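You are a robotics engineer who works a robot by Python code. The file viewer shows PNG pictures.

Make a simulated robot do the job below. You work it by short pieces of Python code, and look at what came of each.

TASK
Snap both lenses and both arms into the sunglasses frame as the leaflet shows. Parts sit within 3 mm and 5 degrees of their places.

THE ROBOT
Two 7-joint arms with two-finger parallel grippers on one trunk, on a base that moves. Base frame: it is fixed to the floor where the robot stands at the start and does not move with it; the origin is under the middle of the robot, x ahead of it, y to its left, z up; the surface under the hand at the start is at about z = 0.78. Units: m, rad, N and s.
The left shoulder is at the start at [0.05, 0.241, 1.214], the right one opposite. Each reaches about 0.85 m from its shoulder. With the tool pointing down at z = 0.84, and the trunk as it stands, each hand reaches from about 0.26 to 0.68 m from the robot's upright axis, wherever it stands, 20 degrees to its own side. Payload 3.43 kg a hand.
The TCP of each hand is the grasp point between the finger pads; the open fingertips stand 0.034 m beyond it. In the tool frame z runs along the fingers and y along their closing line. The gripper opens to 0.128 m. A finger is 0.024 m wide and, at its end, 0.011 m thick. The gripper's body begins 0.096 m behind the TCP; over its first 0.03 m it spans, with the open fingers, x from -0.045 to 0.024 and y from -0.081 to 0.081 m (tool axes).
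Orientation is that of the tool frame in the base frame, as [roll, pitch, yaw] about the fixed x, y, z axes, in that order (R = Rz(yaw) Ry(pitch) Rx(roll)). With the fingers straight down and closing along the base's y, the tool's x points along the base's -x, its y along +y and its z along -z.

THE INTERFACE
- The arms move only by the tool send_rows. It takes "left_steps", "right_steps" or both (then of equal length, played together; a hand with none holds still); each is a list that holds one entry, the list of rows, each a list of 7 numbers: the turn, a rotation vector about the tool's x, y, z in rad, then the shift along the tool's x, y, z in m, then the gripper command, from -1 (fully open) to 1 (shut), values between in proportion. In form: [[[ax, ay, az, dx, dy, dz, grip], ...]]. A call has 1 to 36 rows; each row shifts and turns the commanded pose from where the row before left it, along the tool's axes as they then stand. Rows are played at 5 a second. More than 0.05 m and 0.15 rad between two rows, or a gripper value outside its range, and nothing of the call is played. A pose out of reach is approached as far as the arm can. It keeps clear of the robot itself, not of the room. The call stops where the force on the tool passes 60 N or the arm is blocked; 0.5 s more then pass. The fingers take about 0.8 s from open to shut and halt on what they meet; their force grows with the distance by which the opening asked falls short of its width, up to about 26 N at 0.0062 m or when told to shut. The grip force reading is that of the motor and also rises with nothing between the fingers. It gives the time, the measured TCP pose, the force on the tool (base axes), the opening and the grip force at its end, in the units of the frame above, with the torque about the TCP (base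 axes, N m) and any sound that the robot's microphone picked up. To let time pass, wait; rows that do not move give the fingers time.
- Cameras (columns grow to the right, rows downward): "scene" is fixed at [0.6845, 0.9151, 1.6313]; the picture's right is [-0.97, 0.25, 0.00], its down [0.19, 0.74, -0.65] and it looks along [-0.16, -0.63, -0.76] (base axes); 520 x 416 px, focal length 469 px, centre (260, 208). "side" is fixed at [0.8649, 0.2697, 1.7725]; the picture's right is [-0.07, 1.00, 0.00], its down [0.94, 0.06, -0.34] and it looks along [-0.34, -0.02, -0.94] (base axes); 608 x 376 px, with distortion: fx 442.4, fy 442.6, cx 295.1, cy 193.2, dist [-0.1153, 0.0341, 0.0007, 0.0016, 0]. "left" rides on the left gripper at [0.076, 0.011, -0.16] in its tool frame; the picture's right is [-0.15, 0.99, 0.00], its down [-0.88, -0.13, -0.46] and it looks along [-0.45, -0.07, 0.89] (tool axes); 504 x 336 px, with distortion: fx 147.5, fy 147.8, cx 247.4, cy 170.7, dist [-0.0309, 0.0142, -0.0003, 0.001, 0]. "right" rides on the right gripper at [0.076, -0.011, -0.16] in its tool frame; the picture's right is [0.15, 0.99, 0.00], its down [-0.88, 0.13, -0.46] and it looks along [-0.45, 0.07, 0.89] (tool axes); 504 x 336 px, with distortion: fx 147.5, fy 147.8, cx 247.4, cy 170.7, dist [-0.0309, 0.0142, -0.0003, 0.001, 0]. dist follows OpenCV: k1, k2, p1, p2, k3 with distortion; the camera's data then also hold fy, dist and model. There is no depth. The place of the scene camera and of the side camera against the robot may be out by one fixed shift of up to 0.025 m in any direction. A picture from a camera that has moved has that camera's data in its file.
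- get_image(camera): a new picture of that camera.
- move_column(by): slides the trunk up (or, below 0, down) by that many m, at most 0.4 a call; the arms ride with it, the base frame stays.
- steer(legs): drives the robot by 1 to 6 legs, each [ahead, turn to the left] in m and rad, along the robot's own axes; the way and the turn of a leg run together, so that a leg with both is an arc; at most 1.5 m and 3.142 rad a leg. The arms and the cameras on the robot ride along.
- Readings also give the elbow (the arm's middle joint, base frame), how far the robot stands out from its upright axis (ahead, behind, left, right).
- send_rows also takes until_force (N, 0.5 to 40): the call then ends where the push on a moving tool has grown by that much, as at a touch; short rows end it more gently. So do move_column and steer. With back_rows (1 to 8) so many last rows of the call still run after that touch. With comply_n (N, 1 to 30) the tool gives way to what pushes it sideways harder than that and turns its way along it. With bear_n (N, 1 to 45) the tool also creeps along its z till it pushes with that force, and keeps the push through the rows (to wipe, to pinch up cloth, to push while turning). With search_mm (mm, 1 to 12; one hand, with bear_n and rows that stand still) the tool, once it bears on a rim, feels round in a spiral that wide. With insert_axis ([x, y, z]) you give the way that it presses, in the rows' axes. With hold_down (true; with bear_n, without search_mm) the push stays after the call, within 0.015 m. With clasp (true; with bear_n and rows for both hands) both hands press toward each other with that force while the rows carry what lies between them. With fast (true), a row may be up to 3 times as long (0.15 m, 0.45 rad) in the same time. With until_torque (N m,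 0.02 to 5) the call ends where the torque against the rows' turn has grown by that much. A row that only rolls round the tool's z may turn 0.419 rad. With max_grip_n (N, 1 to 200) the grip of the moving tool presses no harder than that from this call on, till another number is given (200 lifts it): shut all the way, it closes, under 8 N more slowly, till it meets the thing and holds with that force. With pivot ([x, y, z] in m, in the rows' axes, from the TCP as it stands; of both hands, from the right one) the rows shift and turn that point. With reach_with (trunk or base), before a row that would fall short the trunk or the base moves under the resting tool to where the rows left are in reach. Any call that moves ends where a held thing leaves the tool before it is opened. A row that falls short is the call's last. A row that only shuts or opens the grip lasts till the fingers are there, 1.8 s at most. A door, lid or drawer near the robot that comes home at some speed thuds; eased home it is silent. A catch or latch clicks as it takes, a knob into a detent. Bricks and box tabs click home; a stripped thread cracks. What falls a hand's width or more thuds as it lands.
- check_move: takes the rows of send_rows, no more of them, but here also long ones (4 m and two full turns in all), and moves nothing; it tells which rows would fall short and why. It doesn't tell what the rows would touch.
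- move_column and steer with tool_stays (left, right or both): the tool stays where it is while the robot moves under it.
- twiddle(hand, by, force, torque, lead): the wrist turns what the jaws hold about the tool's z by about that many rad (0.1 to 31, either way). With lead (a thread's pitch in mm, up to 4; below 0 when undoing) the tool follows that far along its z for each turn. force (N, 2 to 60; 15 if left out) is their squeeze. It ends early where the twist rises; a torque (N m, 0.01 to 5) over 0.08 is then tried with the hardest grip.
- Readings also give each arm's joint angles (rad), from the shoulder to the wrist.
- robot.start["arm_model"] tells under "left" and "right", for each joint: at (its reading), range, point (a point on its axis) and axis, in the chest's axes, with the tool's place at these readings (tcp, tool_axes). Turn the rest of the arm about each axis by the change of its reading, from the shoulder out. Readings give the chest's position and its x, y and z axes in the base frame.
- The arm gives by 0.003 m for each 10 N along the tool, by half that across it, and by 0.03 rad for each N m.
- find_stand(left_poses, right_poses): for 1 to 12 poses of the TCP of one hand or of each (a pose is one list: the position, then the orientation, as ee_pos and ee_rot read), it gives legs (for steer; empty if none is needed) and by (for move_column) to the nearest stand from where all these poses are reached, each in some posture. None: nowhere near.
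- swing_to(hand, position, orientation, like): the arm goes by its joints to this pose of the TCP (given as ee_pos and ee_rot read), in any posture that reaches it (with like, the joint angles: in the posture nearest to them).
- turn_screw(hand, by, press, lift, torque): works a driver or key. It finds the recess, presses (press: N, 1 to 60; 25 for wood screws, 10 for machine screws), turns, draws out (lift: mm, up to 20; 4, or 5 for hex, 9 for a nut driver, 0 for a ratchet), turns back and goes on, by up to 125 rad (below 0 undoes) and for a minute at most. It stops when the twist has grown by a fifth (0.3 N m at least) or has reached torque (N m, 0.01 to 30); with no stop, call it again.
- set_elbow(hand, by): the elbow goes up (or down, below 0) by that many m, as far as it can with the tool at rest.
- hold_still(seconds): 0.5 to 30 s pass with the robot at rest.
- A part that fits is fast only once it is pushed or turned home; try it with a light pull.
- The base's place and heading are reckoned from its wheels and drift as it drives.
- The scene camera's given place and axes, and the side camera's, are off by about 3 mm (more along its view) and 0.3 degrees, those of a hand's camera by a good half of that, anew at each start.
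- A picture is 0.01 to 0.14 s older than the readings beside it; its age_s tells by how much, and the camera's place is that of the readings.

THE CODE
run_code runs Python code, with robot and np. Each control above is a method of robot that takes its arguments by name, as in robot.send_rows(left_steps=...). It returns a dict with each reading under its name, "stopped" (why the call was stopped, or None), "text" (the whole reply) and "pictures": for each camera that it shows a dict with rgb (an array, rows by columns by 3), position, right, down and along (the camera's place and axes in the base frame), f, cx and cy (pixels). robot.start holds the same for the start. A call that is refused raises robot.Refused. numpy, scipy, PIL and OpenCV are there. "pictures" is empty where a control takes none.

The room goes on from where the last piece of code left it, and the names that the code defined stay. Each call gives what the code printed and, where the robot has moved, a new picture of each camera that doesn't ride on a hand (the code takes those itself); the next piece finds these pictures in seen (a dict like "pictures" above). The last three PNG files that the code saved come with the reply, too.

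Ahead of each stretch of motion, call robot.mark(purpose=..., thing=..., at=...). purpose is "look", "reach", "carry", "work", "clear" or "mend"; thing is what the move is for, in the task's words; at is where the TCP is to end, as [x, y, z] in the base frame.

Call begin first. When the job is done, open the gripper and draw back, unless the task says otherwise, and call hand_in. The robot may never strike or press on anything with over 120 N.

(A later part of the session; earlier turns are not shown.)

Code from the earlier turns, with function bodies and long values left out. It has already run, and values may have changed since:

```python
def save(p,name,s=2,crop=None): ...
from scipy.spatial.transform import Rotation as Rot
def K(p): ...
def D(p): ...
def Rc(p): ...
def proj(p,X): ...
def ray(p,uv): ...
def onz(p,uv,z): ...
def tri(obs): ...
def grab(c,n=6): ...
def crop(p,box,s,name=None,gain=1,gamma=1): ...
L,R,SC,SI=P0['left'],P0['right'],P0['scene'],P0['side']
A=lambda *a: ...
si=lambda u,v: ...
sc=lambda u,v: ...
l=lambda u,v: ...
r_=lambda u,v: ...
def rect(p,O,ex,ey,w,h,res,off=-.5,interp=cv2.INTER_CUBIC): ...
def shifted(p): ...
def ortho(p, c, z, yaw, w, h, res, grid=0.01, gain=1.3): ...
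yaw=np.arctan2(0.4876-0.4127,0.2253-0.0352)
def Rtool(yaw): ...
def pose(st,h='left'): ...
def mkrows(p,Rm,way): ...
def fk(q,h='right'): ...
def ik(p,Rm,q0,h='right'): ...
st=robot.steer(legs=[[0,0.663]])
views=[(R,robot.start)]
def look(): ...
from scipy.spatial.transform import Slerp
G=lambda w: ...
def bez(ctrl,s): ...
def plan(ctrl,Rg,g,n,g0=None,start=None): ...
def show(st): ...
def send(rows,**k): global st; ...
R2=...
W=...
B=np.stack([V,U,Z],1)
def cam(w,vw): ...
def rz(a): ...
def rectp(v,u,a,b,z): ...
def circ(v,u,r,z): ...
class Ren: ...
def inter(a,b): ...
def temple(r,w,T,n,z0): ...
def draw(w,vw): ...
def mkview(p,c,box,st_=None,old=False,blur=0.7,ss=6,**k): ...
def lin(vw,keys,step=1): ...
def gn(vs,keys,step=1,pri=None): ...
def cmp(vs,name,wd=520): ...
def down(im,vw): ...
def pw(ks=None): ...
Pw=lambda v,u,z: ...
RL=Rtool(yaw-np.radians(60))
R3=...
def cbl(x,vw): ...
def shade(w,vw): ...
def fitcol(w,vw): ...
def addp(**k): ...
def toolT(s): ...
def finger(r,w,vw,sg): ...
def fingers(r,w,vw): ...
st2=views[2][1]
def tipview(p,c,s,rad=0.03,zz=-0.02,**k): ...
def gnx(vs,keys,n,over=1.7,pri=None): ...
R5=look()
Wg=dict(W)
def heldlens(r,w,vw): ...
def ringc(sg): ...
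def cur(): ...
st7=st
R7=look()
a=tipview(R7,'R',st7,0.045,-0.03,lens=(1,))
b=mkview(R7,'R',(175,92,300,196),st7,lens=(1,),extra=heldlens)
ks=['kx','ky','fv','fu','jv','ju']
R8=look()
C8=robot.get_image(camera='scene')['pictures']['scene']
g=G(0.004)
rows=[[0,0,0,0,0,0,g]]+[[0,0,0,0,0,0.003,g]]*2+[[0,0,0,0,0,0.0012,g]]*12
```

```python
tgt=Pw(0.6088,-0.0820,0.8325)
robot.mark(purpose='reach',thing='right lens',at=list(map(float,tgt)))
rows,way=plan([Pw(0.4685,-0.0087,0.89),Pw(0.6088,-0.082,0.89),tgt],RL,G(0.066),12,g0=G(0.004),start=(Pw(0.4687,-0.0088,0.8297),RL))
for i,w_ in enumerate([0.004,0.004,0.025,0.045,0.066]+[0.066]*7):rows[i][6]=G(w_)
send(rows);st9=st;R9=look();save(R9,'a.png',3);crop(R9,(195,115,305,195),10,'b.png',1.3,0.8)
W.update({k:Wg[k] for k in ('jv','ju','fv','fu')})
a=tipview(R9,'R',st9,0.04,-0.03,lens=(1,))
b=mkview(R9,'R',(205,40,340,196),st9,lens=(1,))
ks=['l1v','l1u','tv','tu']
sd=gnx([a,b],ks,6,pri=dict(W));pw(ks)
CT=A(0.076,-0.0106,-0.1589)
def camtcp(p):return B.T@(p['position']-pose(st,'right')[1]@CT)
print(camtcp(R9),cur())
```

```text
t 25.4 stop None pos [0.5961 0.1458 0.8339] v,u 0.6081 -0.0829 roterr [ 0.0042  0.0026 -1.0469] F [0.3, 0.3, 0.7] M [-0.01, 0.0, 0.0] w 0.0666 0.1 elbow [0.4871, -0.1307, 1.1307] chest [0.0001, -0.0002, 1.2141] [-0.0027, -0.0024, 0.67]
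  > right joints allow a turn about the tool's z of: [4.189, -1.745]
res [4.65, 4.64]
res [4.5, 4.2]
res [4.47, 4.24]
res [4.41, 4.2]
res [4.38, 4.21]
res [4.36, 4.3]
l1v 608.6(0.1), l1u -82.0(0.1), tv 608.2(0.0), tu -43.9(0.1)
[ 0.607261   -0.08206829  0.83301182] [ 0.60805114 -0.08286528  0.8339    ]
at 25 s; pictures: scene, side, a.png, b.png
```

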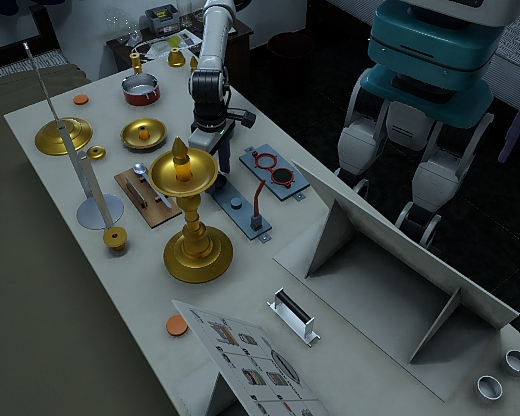

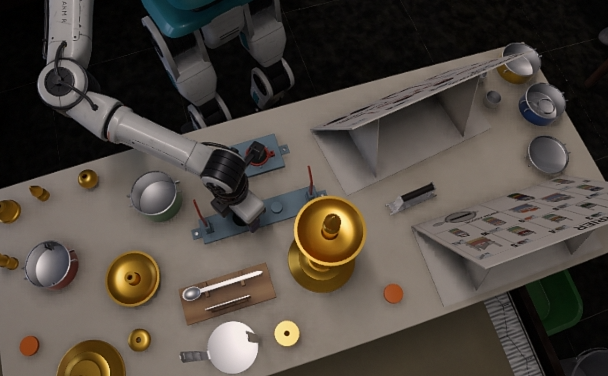

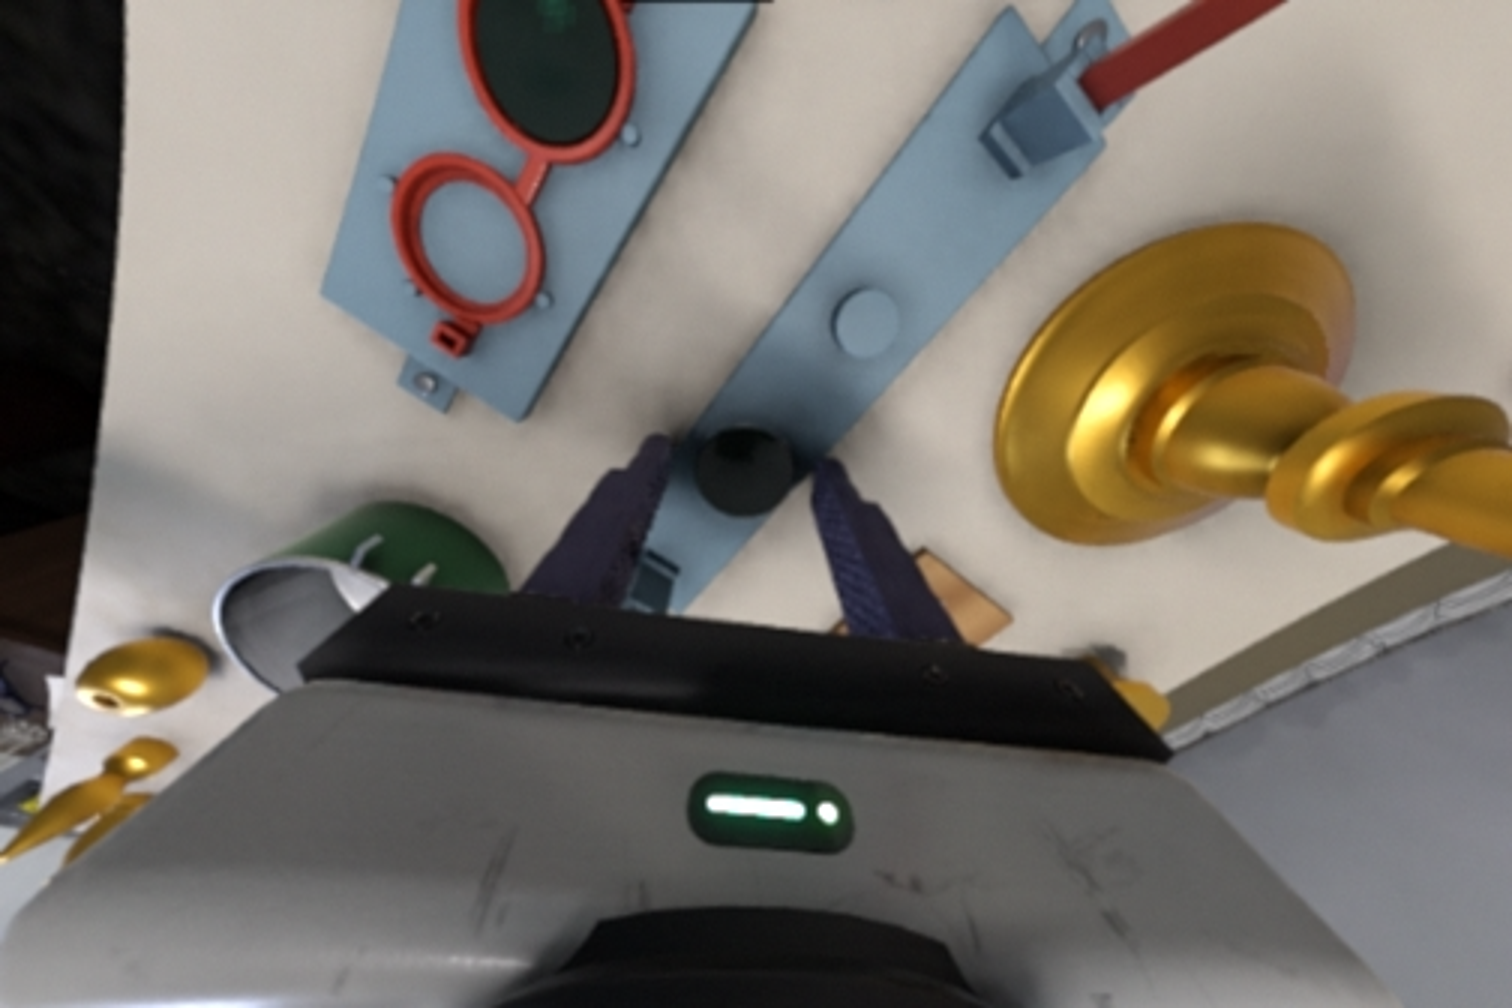

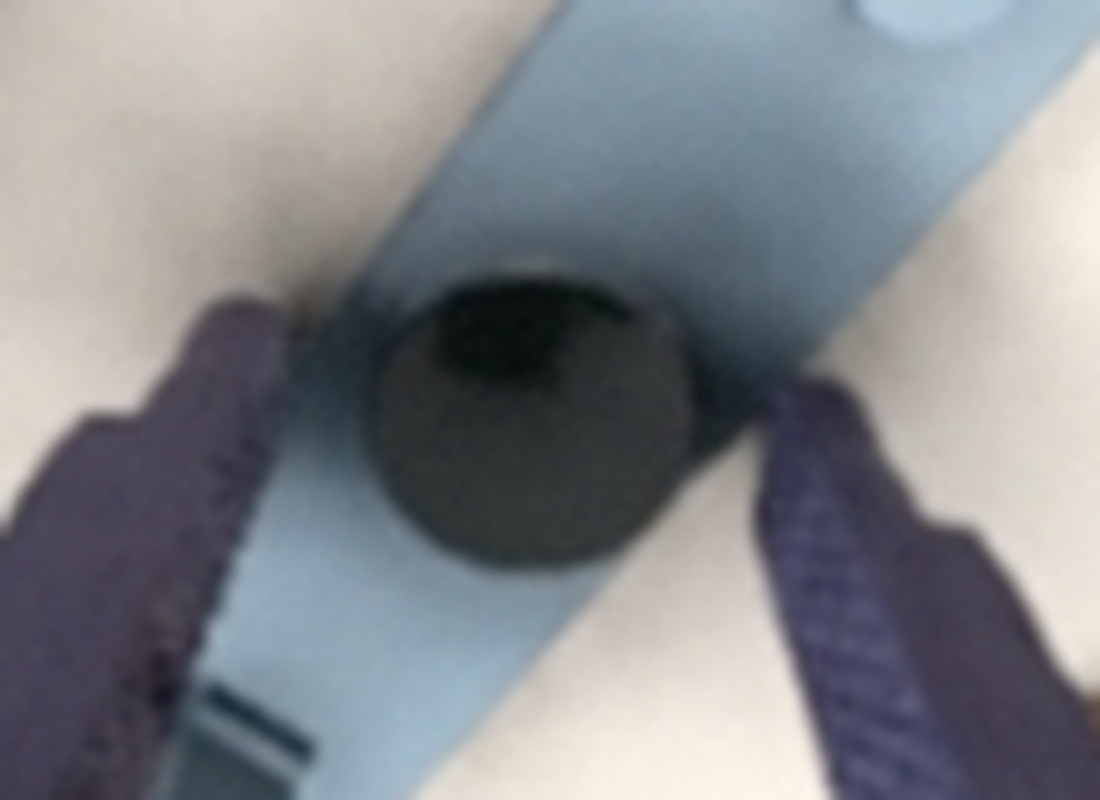

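```python
send([[0,0,0,0,0.0005,0.0005,G(0.054)],[0,0,0,0,0,0,1.0],[0,0,0,0,0,0,1.0]],max_grip_n=10)
R10=look();crop(R10,(195,115,305,195),8,'a.png',1.3,0.8);print(camtcp(R10))
if 0.0435<st['right_gripper_width']<0.046:
    robot.mark(purpose='carry',thing='right lens',at=list(map(float,Pw(0.4686,-0.0761,0.8315))))
    rows,way=plan([Pw(0.6088,-0.082,0.875),Pw(0.472,-0.076,0.875),Pw(0.4686,-0.0761,0.836)],RL,1.0,11,start=(Pw(0.6092,-0.0818,0.8323),RL))
    send(rows);st11=st;R11=look();crop(R11,(195,115,305,195),12,'b.png',1.3,0.8);print(camtcp(R11))
    def seated(r,w,vw):
        T=lambda X:X@rz(w['fy']).T+A(w['fv'],w['fu'],w['zt']+w['jh'])
        for sg in vw.get('seat',()):r.fan(r.px(T(circ(0,sg*w['fs'],0.023,0.005))),'lensS%d'%sg,8)
    def ex2(r,w,vw):seated(r,w,vw);heldlens(r,w,vw)
    def camst(p,s):
        s=dict(s);s['right_ee_pos']=p['position']-pose(s,'right')[1]@CT;return s
    s_=camst(R11,st11)
    a=tipview(R11,'R',s_,0.045,-0.03,lens=(),seat=(1,));a['extra']=ex2
    b=mkview(R11,'R',(185,40,330,196),s_,lens=(),extra=ex2,seat=(1,))
    ks=['kx','ky','fv','fu','fy','jv','ju']
    sd=gnx([a,b],ks,8,pri=dict(W));pw(ks);print('ring',ringc(-1),'lens',toolT(s_)(A(W['kx'],W['ky'],W['kz'])));cmp([a,b],'c.png')
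```

```text
t 27.4 stop None pos [0.5961 0.1468 0.8339] v,u 0.6084 -0.0819 roterr [ 0.0042  0.0026 -1.0469] F [0.9, 0.3, 0.1] M [0.02, 0.0, 0.01] w 0.0447 9.7 elbow [0.4874, -0.1295, 1.129] chest [0.0001, -0.0002, 1.2141] [-0.0027, -0.0024, 0.67]
  > right joints allow a turn about the tool's z of: [4.189, -1.745]
[ 0.60794614 -0.08169335  0.83251182]
t 29.9 stop None pos [0.4645 0.0999 0.8381] v,u 0.4688 -0.0773 roterr [ 0.0021  0.0029 -1.0469] F [-0.5, 0.1, -0.3] M [0.0, 0.02, 0.02] w 0.0447 9.6 elbow [0.4846, -0.1951, 1.1249] chest [0.0002, -0.0002, 1.2141] [-0.0027, -0.0024, 0.67]
  > right joints allow a turn about the tool's z of: [3.84, -2.269]
[ 0.46894457 -0.07631288  0.8361898 ]
res [4.6, 5.48]
res [4.45, 5.18]
res [4.26, 4.81]
res [4.13, 4.71]
res [4.19, 4.78]
res [4.16, 4.7]
res [4.18, 4.76]
res [4.2, 4.73]
kx 0.2(0.1), ky -1.2(0.1), fv 469.1(0.0), fu -42.1(0.0), fy 5.5(0.6), jv 468.3(0.0), ju -42.4(0.1)
ring [ 0.46926532 -0.07586034  0.797     ] lens [ 0.46799206 -0.07704333  0.80618726]
at 30 s; pictures: scene, side, a.png, b.png, c.png
```

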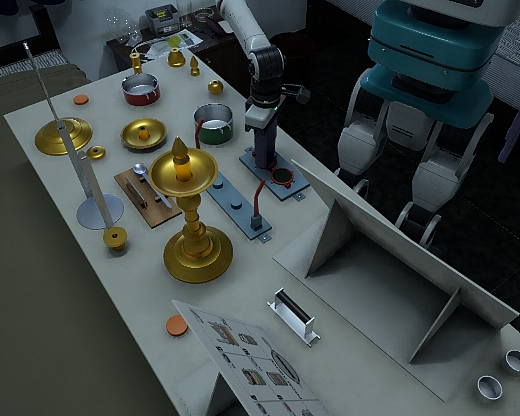

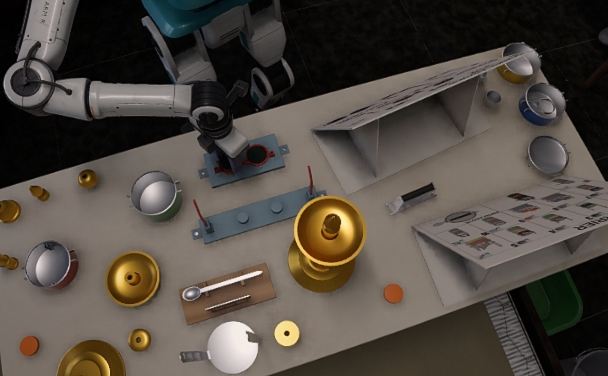

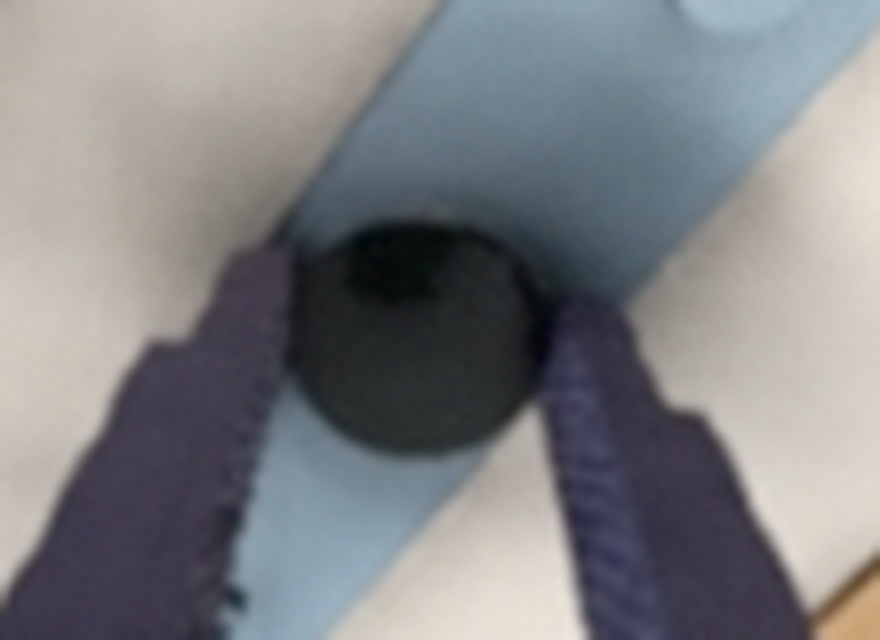

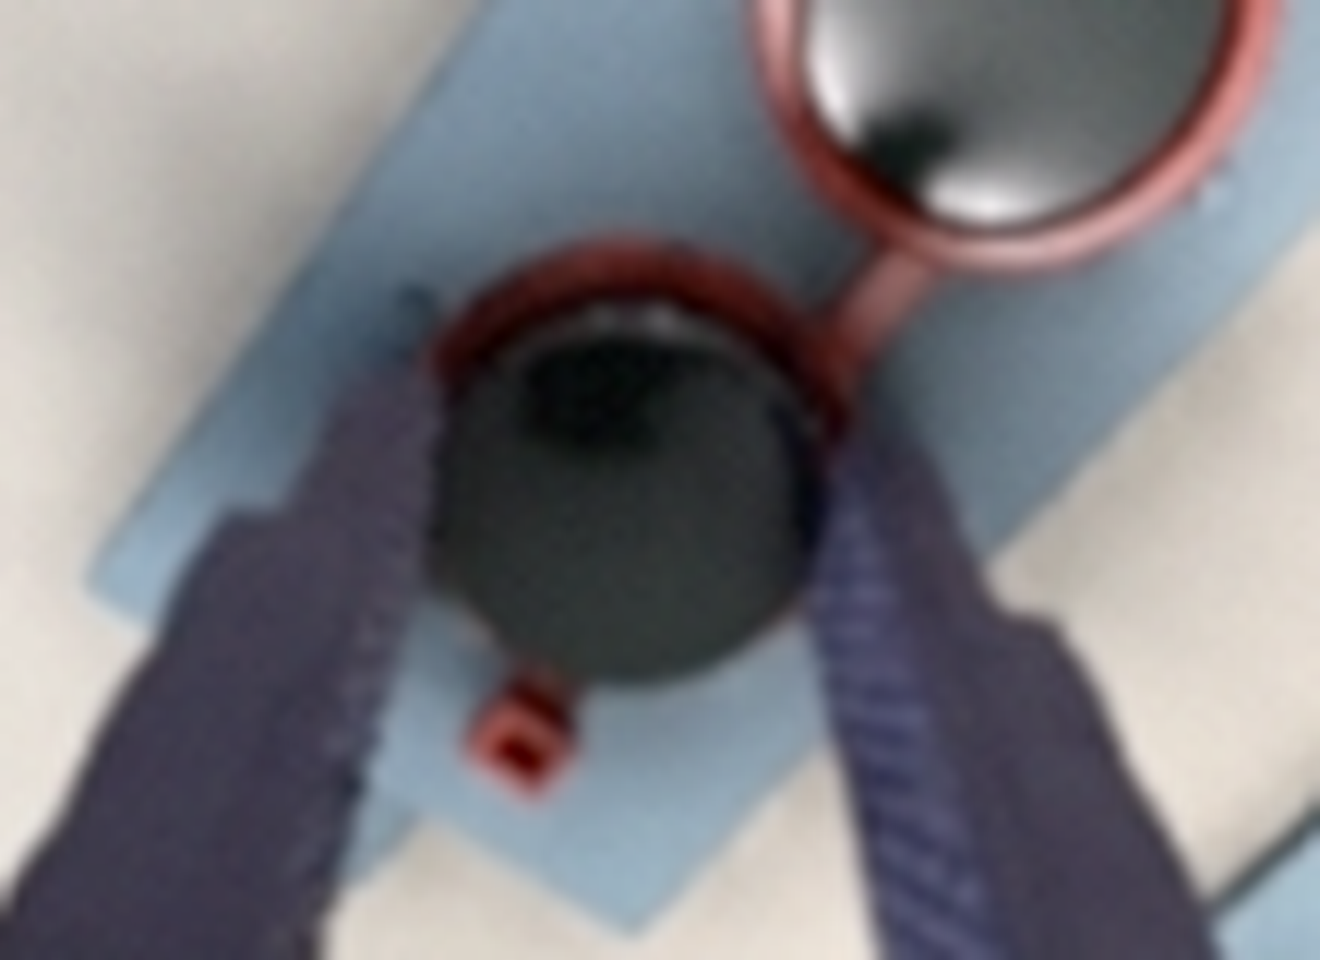

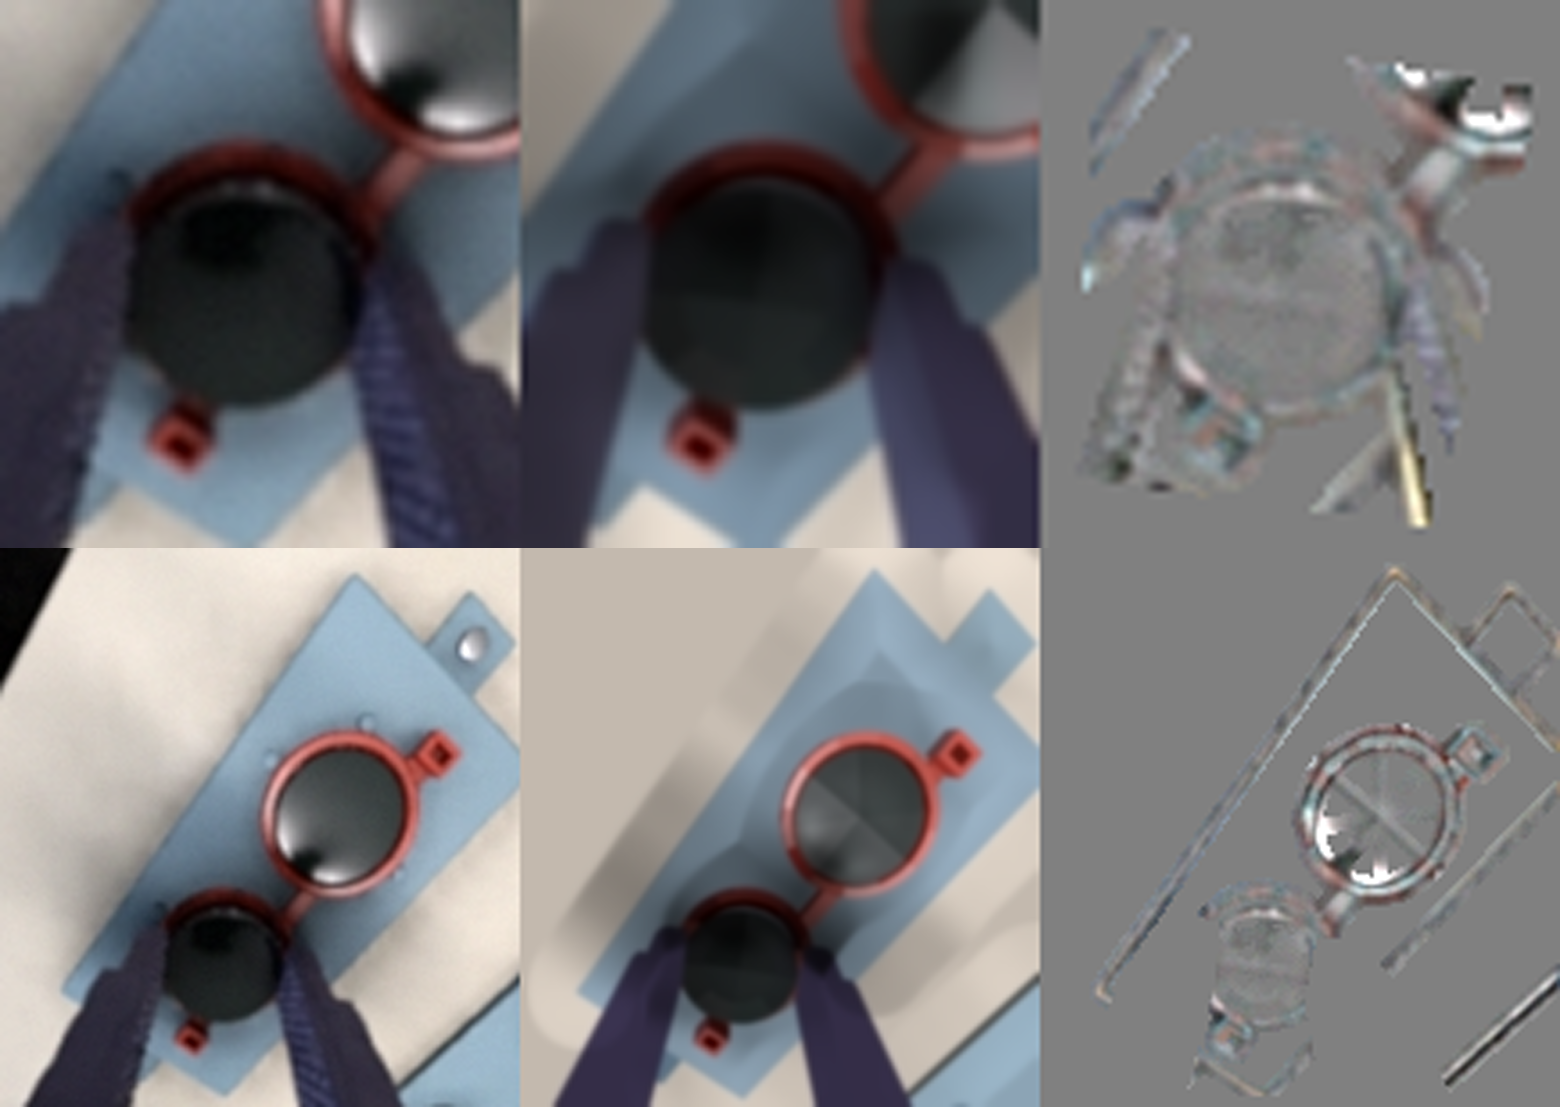

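```python
rows,way=plan([B@(cur()+A(0.001,0.0012,-0.001)),B@(cur()+A(0.001,0.0012,-0.0058))],pose(st,'right')[1],1.0,5)
send(rows,until_force=2);st12=st;R12=look();crop(R12,(195,115,305,195),12,'b.png',1.3,0.8);print(camtcp(R12))
s_=camst(R12,st12);W['kz']=-0.0308
a=tipview(R12,'R',s_,0.045,-0.03,lens=(),seat=(1,));a['extra']=ex2
b=mkview(R12,'R',(185,40,330,196),s_,lens=(),extra=ex2,seat=(1,))
sd=gnx([a,b],ks,8,pri=dict(W));pw(ks);print('ring',ringc(-1),'lens',toolT(s_)(A(W['kx'],W['ky'],W['kz'])))
```

```text
t 31.5 stop stopped in row 5 (right hand): the force on the tool changed by as much as was asked; the commanded pose now lies on the row's line, as far along as the tool got pos [0.4644 0.1016 0.8324] v,u 0.4693 -0.0757 roterr [ 0.0021  0.0029 -1.0469] F [-1.1, 1.4, -0.5] M [-0.01, 0.04, 0.01] w 0.0447 10.0 elbow [0.4822, -0.1937, 1.1258] chest [0.0001, -0.0002, 1.2141] [-0.0027, -0.0024, 0.67]
  > right joints allow a turn about the tool's z of: [4.189, -2.269]
  > stopped in row 5 (right hand): the force on the tool changed by as much as was asked; the commanded pose now lies on the row's line, as far along as the tool got
[ 0.46778587 -0.07488901  0.8314898 ]
res [5.05, 6.59]
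res [4.67, 5.35]
res [4.57, 4.93]
res [4.45, 4.83]
res [4.41, 4.76]
res [4.39, 4.77]
res [4.4, 4.81]
res [4.39, 4.82]
kx -0.0(0.2), ky -2.5(0.2), fv 467.7(0.0), fu -41.9(0.0), fy 4.7(0.6), jv 467.0(0.0), ju -42.4(0.1)
ring [ 0.46784281 -0.07570263  0.797     ] lens [ 0.46563938 -0.07601165  0.80068607]
at 31 s; pictures: scene, side, b.png
```

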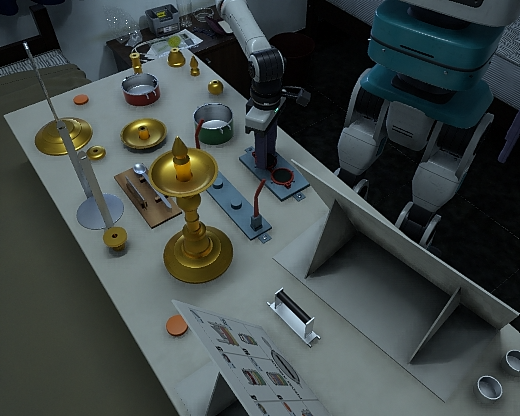

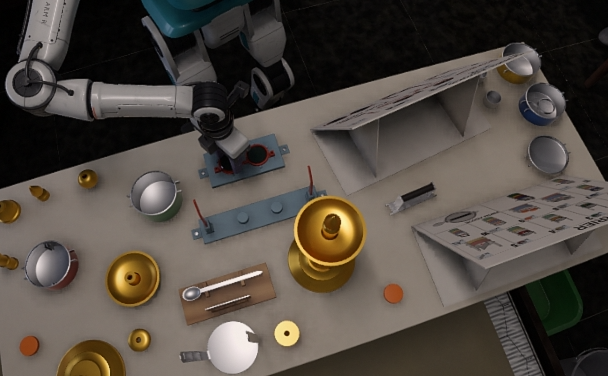

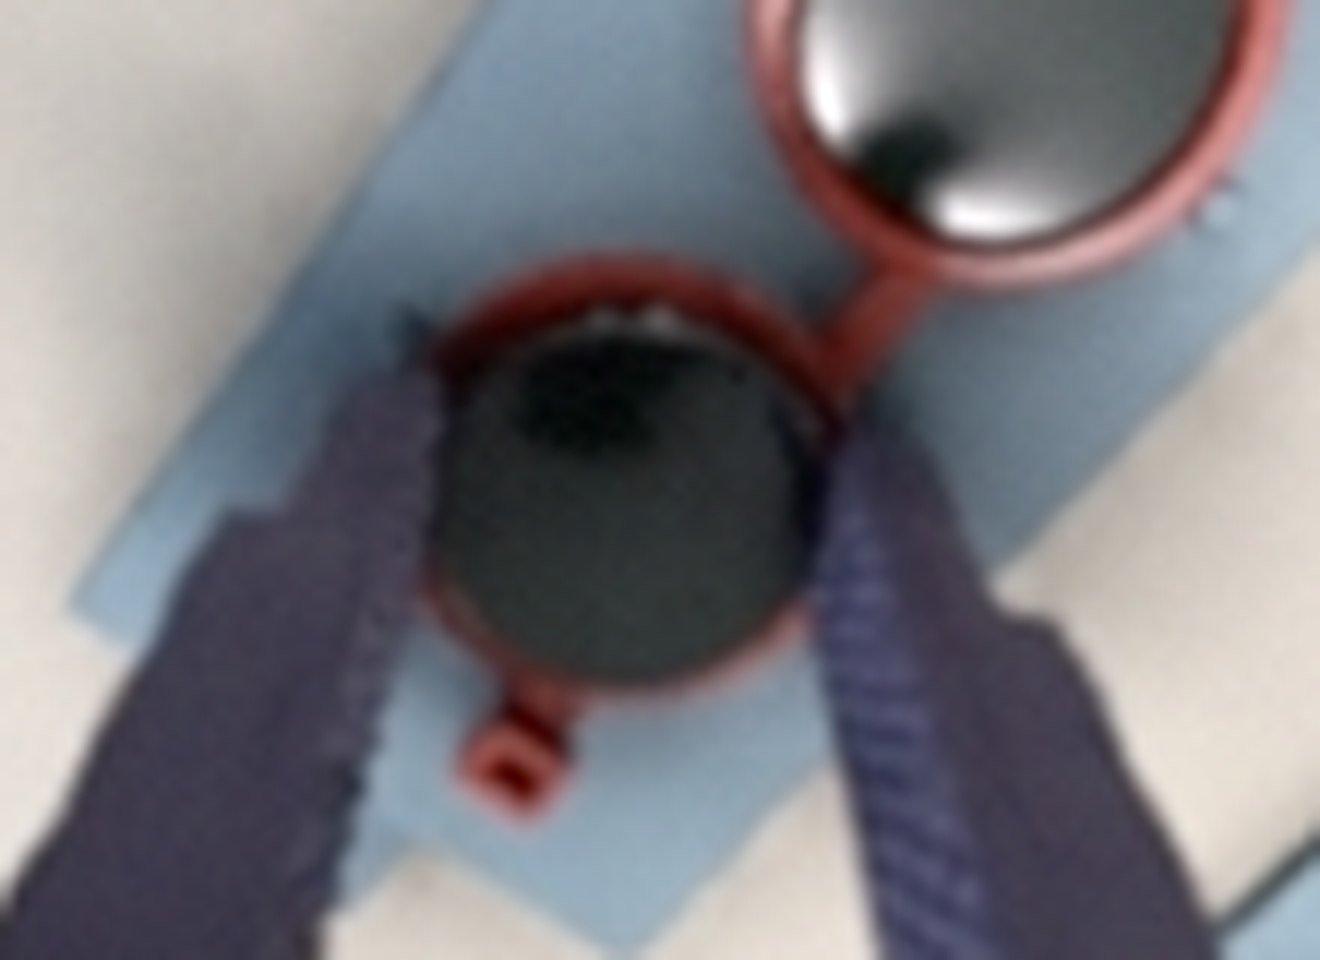

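```python
g=G(0.053)
rows=[[0,0,0,0,0,0,g],[0,0,0,0,0,0,g],[0,0,0,0,0,-0.004,g],[0,0,0,0,0,-0.004,g]]
send(rows);st13=st;R13=look();crop(R13,(195,115,305,195),12,'b.png',1.3,0.8)
```

```text
t 33.1 stop None pos [0.4632 0.1014 0.8397] v,u 0.4681 -0.0755 roterr [ 0.0021  0.0029 -1.0469] F [0.6, 0.3, -0.1] M [-0.04, 0.0, 0.01] w 0.0527 0.0 elbow [0.4881, -0.1928, 1.1287] chest [0.0001, -0.0002, 1.2141] [-0.0027, -0.0024, 0.67]
  > right joints allow a turn about the tool's z of: [3.84, -2.269]
at 33 s; pictures: scene, side, b.png
```

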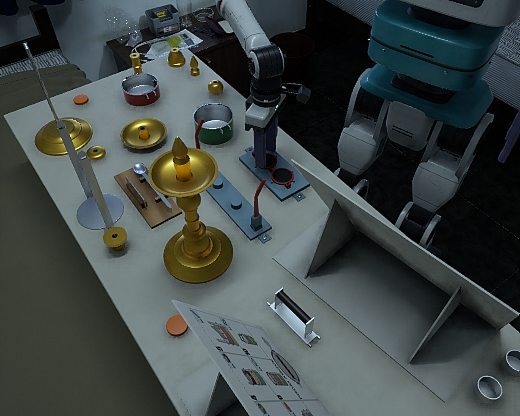

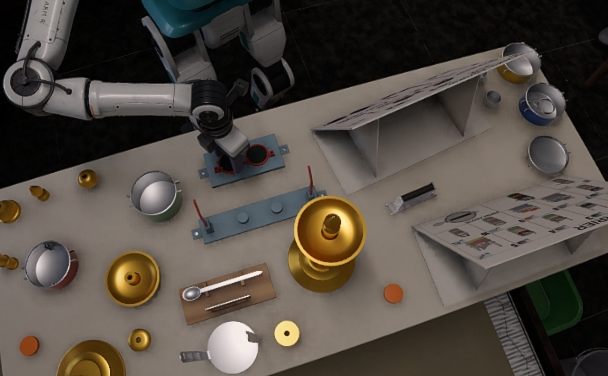

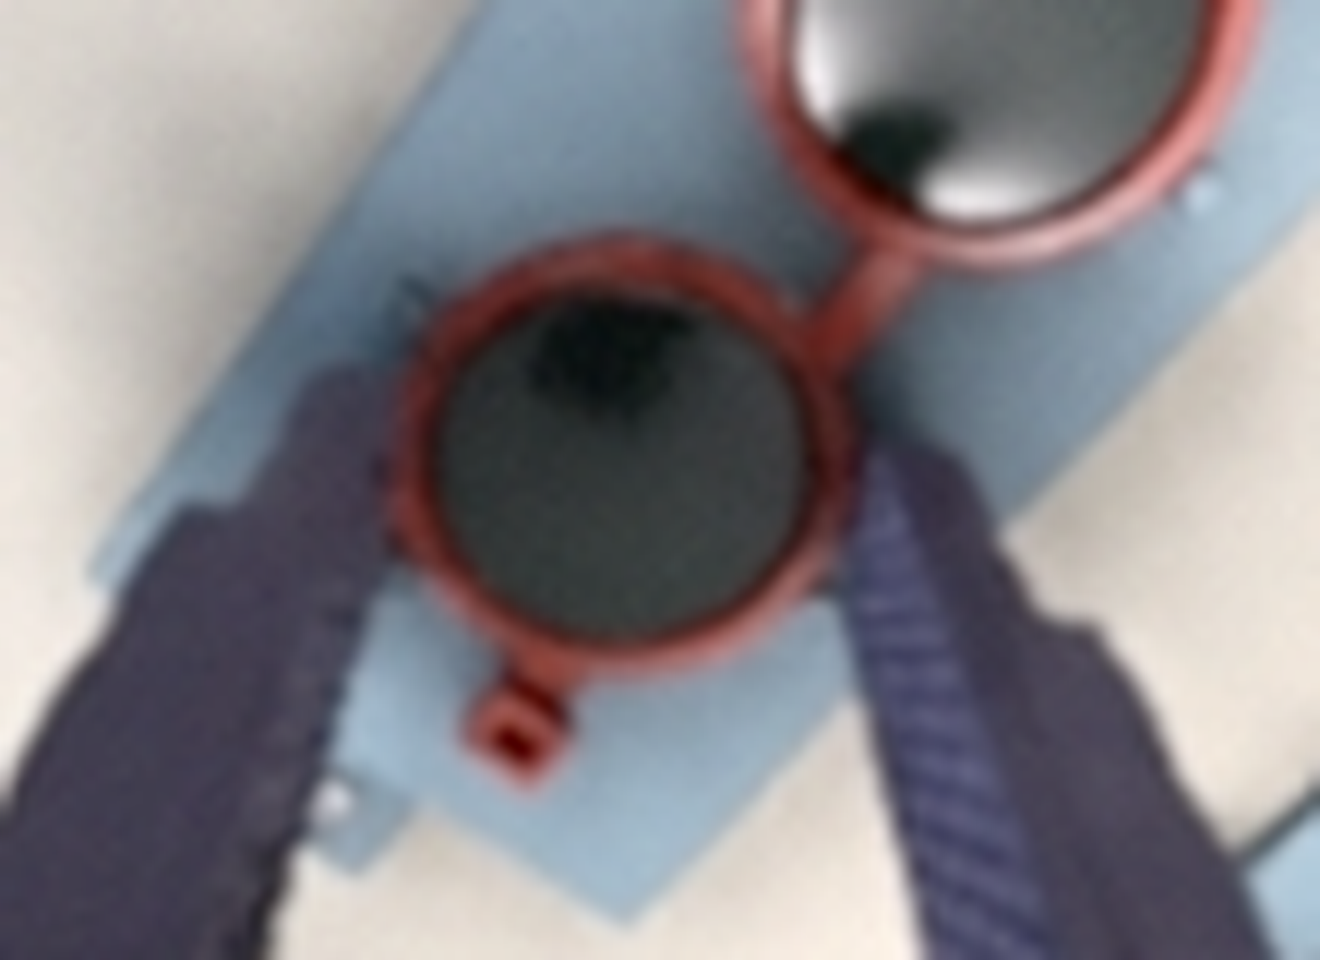

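```python
robot.mark(purpose='work',thing='right lens',at=list(map(float,Pw(0.4686,-0.0755,0.830))))
g=G(0.004)
rows=[[0,0,0,0,0,0,g]]+[[0,0,0,0,0,0.003,g]]*2+[[0,0,0,0,0,0.0015,g]]*11
send(rows,until_force=18);st14=st;R14=look();print(camtcp(R14))
cq=lambda p,c='R':cam(W,dict(p=p,c=c,old=c!='R'))
qS=cq(SI,'S');qC=cq(SC,'C');qL=cq(L,'L')
print('leaflet top',tri([(qL,A(780,537)/3-.5),(qC,A(875,480)/3-.5),(qS,A(1055,388)/3-.5)]))
print('leaflet bottom',onz(cq(R5),A(912,120)/3-.5,0.783),onz(cq(R5),A(1221,377)/3-.5,0.783))
# body half width from the hand camera
T_=toolT(camst(R2,st2));q=cq(R2)
for uv in [(298,664),(1175,755),(392,586),(1083,661)]:print(onz(q,A(*uv)/3-.5,T_(A(0,0,0.096))[2])-T_(A(0,0,0)))
sb=lambda u,v:A(290+u/9-.5,v/9-.5);sc2=lambda u,v:A(280+u/8-.5,v/8-.5)
X=tri([(qS,sb(1045,320)),(qC,sc2(445,520))]);print(B@X[0],X[1],B@onz(qS,sb(228,262),X[0][2]),robot.start['left_ee_pos'])
crop(R3,(265,60,345,125),14,'a.png',1.2);crop(R5,(335,145,485,245),9,'b.png',1.2);crop(R9,(315,0,435,70),11,'c.png',1.2)
```

```text
t 38.5 stop stopped in row 12 (right hand): the force on the tool changed by as much as was asked; the commanded pose now lies on the row's line, as far along as the tool got pos [0.4643 0.1015 0.8319] v,u 0.4692 -0.0758 roterr [ 8.0000e-04  9.0000e-04 -1.0549e+00] F [-1.5, -0.5, 3.3] M [-0.06, 0.02, 0.0] w 0.0026 0.0 elbow [0.4836, -0.192, 1.1208] chest [-0.0002, -0.0003, 1.2139] [-0.0027, -0.0023, 0.67]
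  > right joints allow a turn about the tool's z of: [4.189, -2.269]
  > heard: snap
  > stopped in row 12 (right hand): the force on the tool changed by as much as was asked; the commanded pose now lies on the row's line, as far along as the tool got
[ 0.46858643 -0.07568728  0.83073039]
leaflet top (array([0.58551828, 0.15682948, 1.04335559]), [array([-0.3,  0.1]), array([-0.5,  0.4]), array([ 0.2, -0.6])])
leaflet bottom [0.43673501 0.13655449 0.783     ] [0.62383466 0.16331676 0.783     ]
[ 0.00283901 -0.08856403  0.09599969]
[0.00228449 0.09973542 0.09599969]
[-0.02003799 -0.06562506  0.09599969]
[-0.02167344  0.06473763  0.09599969]
[0.45050669 0.41080282 1.2595855 ] [array([ 0. , -0.3]), array([-0.2,  0.2])] [0.45030372 0.28305157 1.2595855 ] [0.4277, 0.3449, 1.1152]
at 38 s; pictures: scene, side, a.png, b.png, c.png
```

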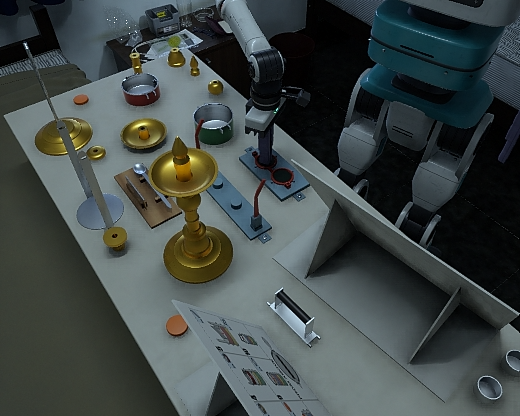

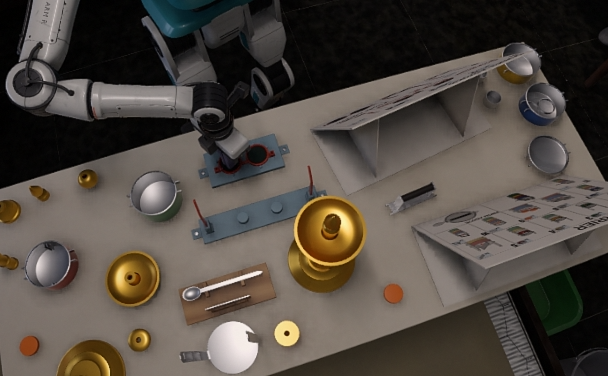

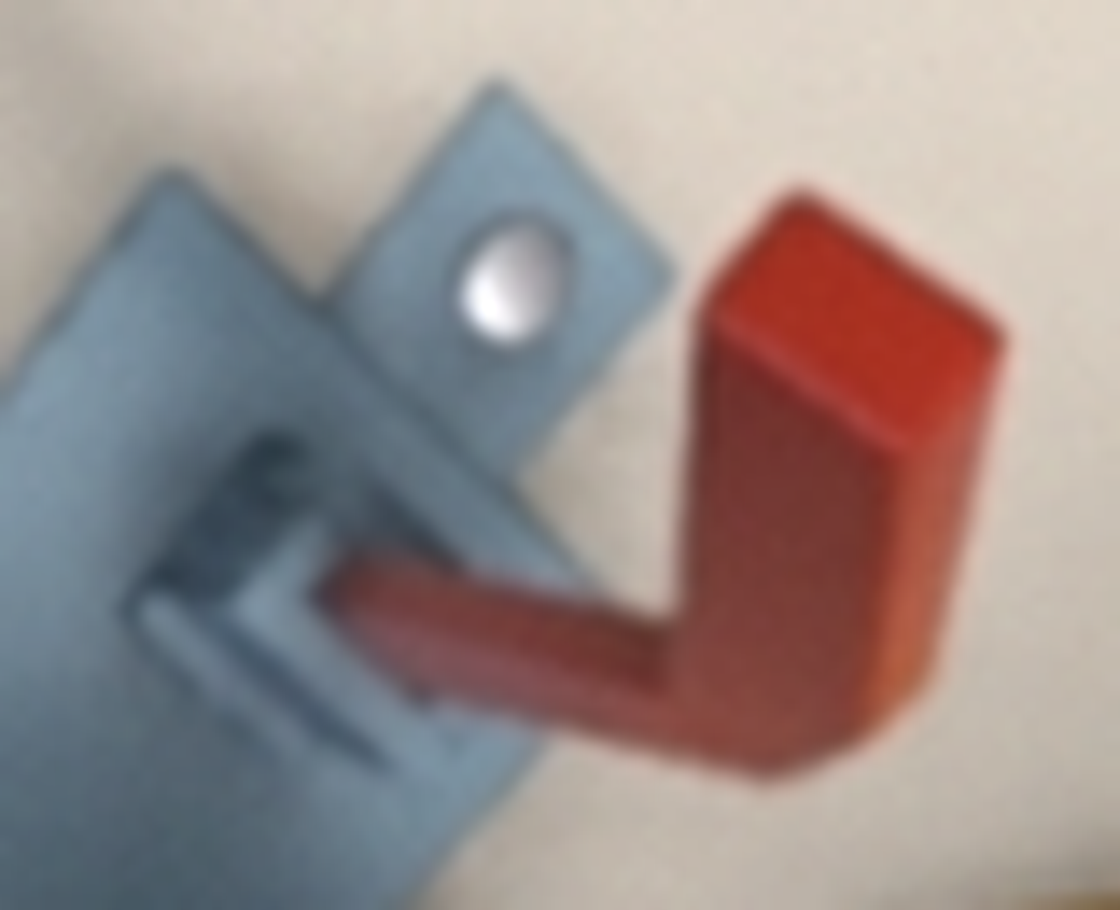

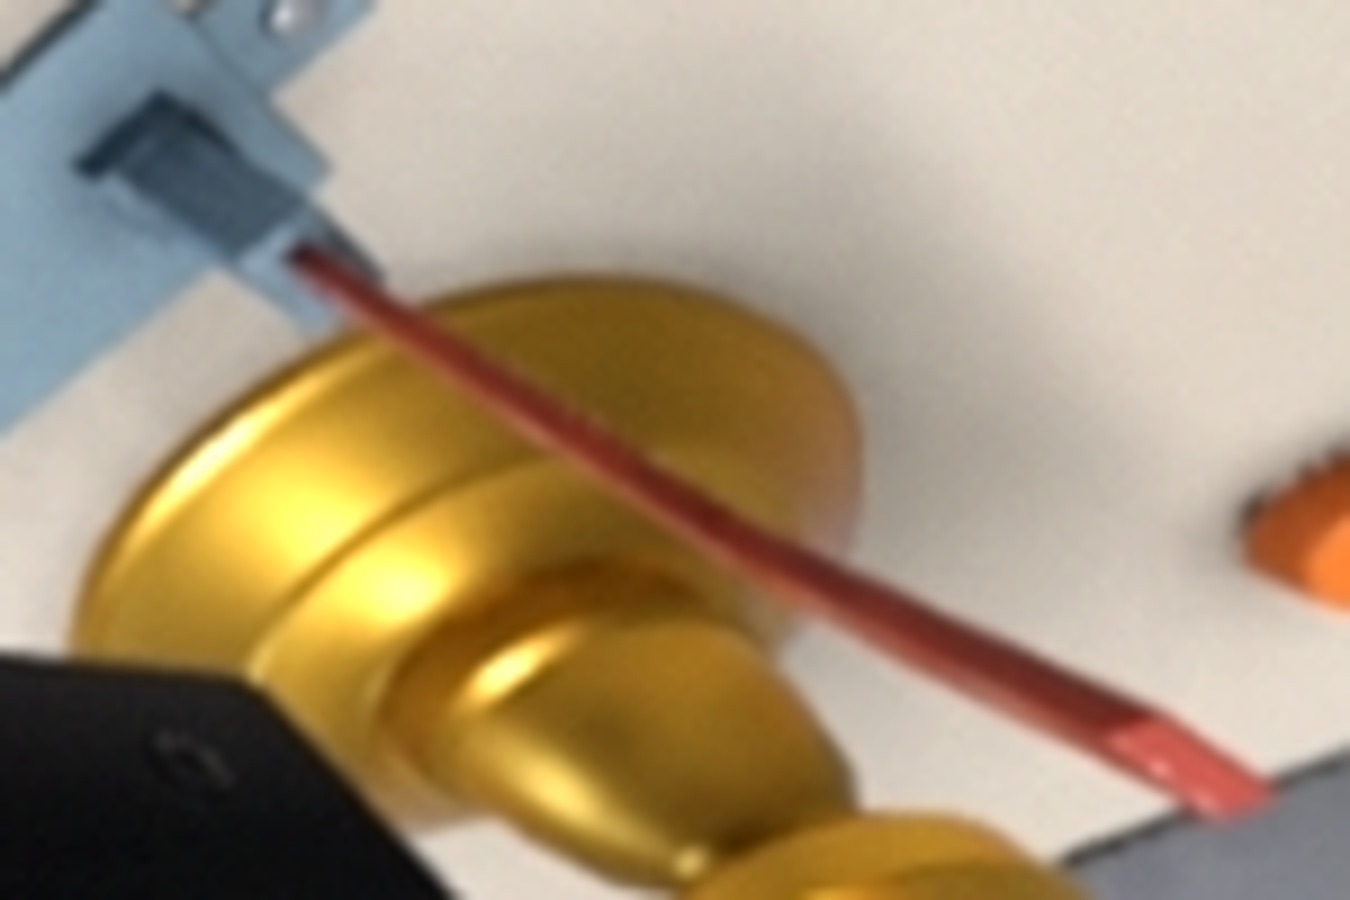

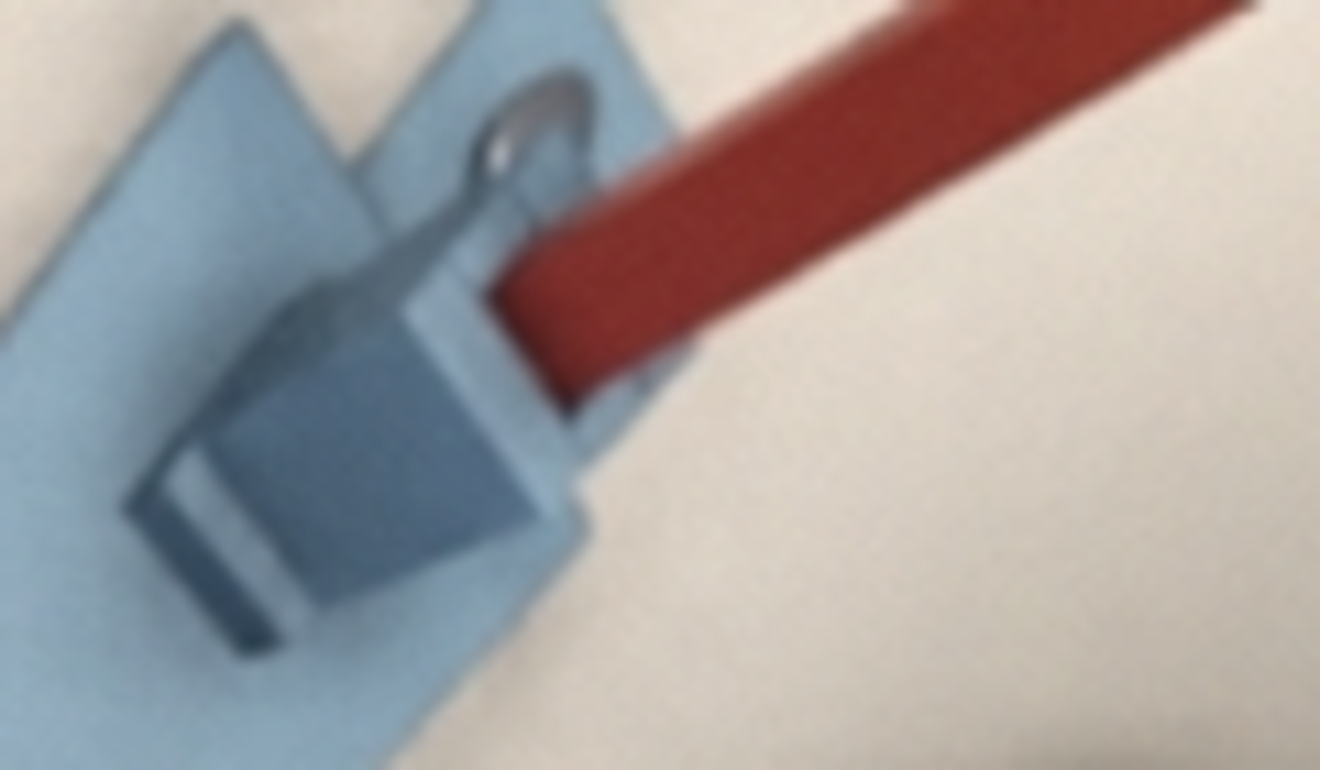

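```python
c3=lambda u,v:A(265+u/14-.5,60+v/14-.5);c5=lambda u,v:A(335+u/9-.5,145+v/9-.5);c9=lambda u,v:A(315+u/11-.5,v/11-.5)
print('top',tri([(cq(R3),c3(853,322)),(cq(R5),c5(1190,765)),(cq(R2),A(1053,541)/3-.5)]))
print('base',tri([(cq(R3),c3(385,630)),(cq(R5),c5(312,268)),(cq(R9),c9(560,325))]))
RA=Rtool(yaw+0.005)
from scipy.interpolate import BSpline
def plan2(ctrl,R0_,R1_,gs,n,rot=(0.05,0.6)):
    ctrl=np.array(ctrl);k=2;m=len(ctrl);kn=np.r_[[0]*k,np.linspace(0,1,m-k+1),[1]*k];sp=BSpline(kn,ctrl,k)
    ss=np.linspace(0,1,400);d=np.r_[0,np.cumsum(np.linalg.norm(np.diff(sp(ss),axis=0),axis=1))]
    sl=Slerp([0,1],Rot.from_matrix([R0_,R1_]));way=[]
    for i in range(1,n+1):
        x=i/n;e=0.75*(0.5-0.5*np.cos(np.pi*x))+0.25*x
        y=np.clip((x-rot[0])/(rot[1]-rot[0]),0,1);y=0.5*y+0.5*(0.5-0.5*np.cos(np.pi*y))
        way.append((B@sp(np.interp(e*d[-1],d,ss)),sl(y).as_matrix(),float(np.interp(x,*gs))))
    return mkrows(B@ctrl[0],R0_,way),way
Rnow=Rot.from_rotvec([0.0015,0.002,0]).as_matrix()@Rtool(yaw-1.049)
ga=A(0.6075,0.078,0.888)
rows,way=plan2([(0.4688,-0.0757,0.8303),(0.4688,-0.0757,0.88),(0.555,0.015,0.99),(0.6075,0.078,0.995),(0.6075,0.078,0.955),ga],Rnow,RA,([0,0.15,0.5],[G(0.004),G(0.004),G(0.032)]),19,(0.05,0.58))
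print(np.array([B.T@w[0] for w in way]).round(3),np.abs(np.array(rows)[:,:3]).max())
c=robot.check_move(right_steps=[rows]);print(c['text'])
```

```text
top (array([0.58669917, 0.07920949, 0.92686922]), [array([ 1.5, -2.7]), array([-2.2,  0.3]), array([-0.2,  0.4])])
base (array([0.60796279, 0.07896839, 0.82706439]), [array([ 0.6, -1.2]), array([-0.1,  0.6]), array([-0.9,  0.8])])
[[ 0.469 -0.075  0.837]
 [ 0.47  -0.074  0.848]
 [ 0.473 -0.071  0.862]
 [ 0.478 -0.066  0.878]
 [ 0.486 -0.057  0.896]
 [ 0.497 -0.046  0.914]
 [ 0.51  -0.033  0.932]
 [ 0.524 -0.018  0.95 ]
 [ 0.54  -0.001  0.967]
 [ 0.556  0.018  0.981]
 [ 0.574  0.038  0.991]
 [ 0.591  0.059  0.993]
 [ 0.606  0.076  0.983]
 [ 0.608  0.078  0.96 ]
 [ 0.608  0.078  0.938]
 [ 0.607  0.078  0.92 ]
 [ 0.608  0.078  0.906]
 [ 0.608  0.078  0.895]
 [ 0.608  0.078  0.888]] 0.1332707380741614
every row is in reach
at 38 s; pictures: scene, side
```

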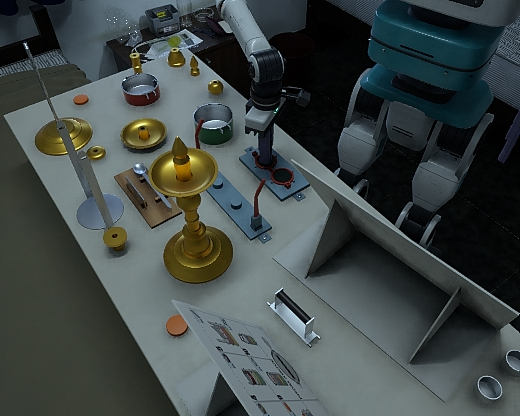

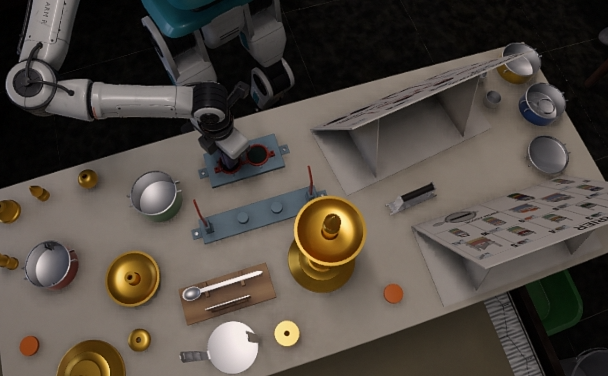

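```python
robot.mark(purpose='reach',thing='left arm of the sunglasses',at=list(map(float,B@ga)))
send(rows);st15=st;R15=look();print(camtcp(R15));save(R15,'a.png',3);crop(R15,(205,110,295,205),12,'b.png',1.3,0.8)
C15=robot.get_image(camera='scene')['pictures']['scene'];crop(C15,(200,100,340,250),8,'c.png',2,0.8)
```

```text
t 42.5 stop None pos [0.5373 0.2958 0.8884] v,u 0.6083 0.0782 roterr [ 0.0013 -0.0016  0.0023] F [-0.5, 0.4, -0.8] M [0.02, 0.02, 0.01] w 0.0326 0.0 elbow [0.4482, 0.0092, 1.1565] chest [0.0002, -0.0002, 1.2141] [-0.0027, -0.0024, 0.67]
  > right joints allow a turn about the tool's z of: [5.236, -0.698]
[0.60780257 0.078002   0.88745863]
at 43 s; pictures: scene, side, a.png, b.png, c.png
```

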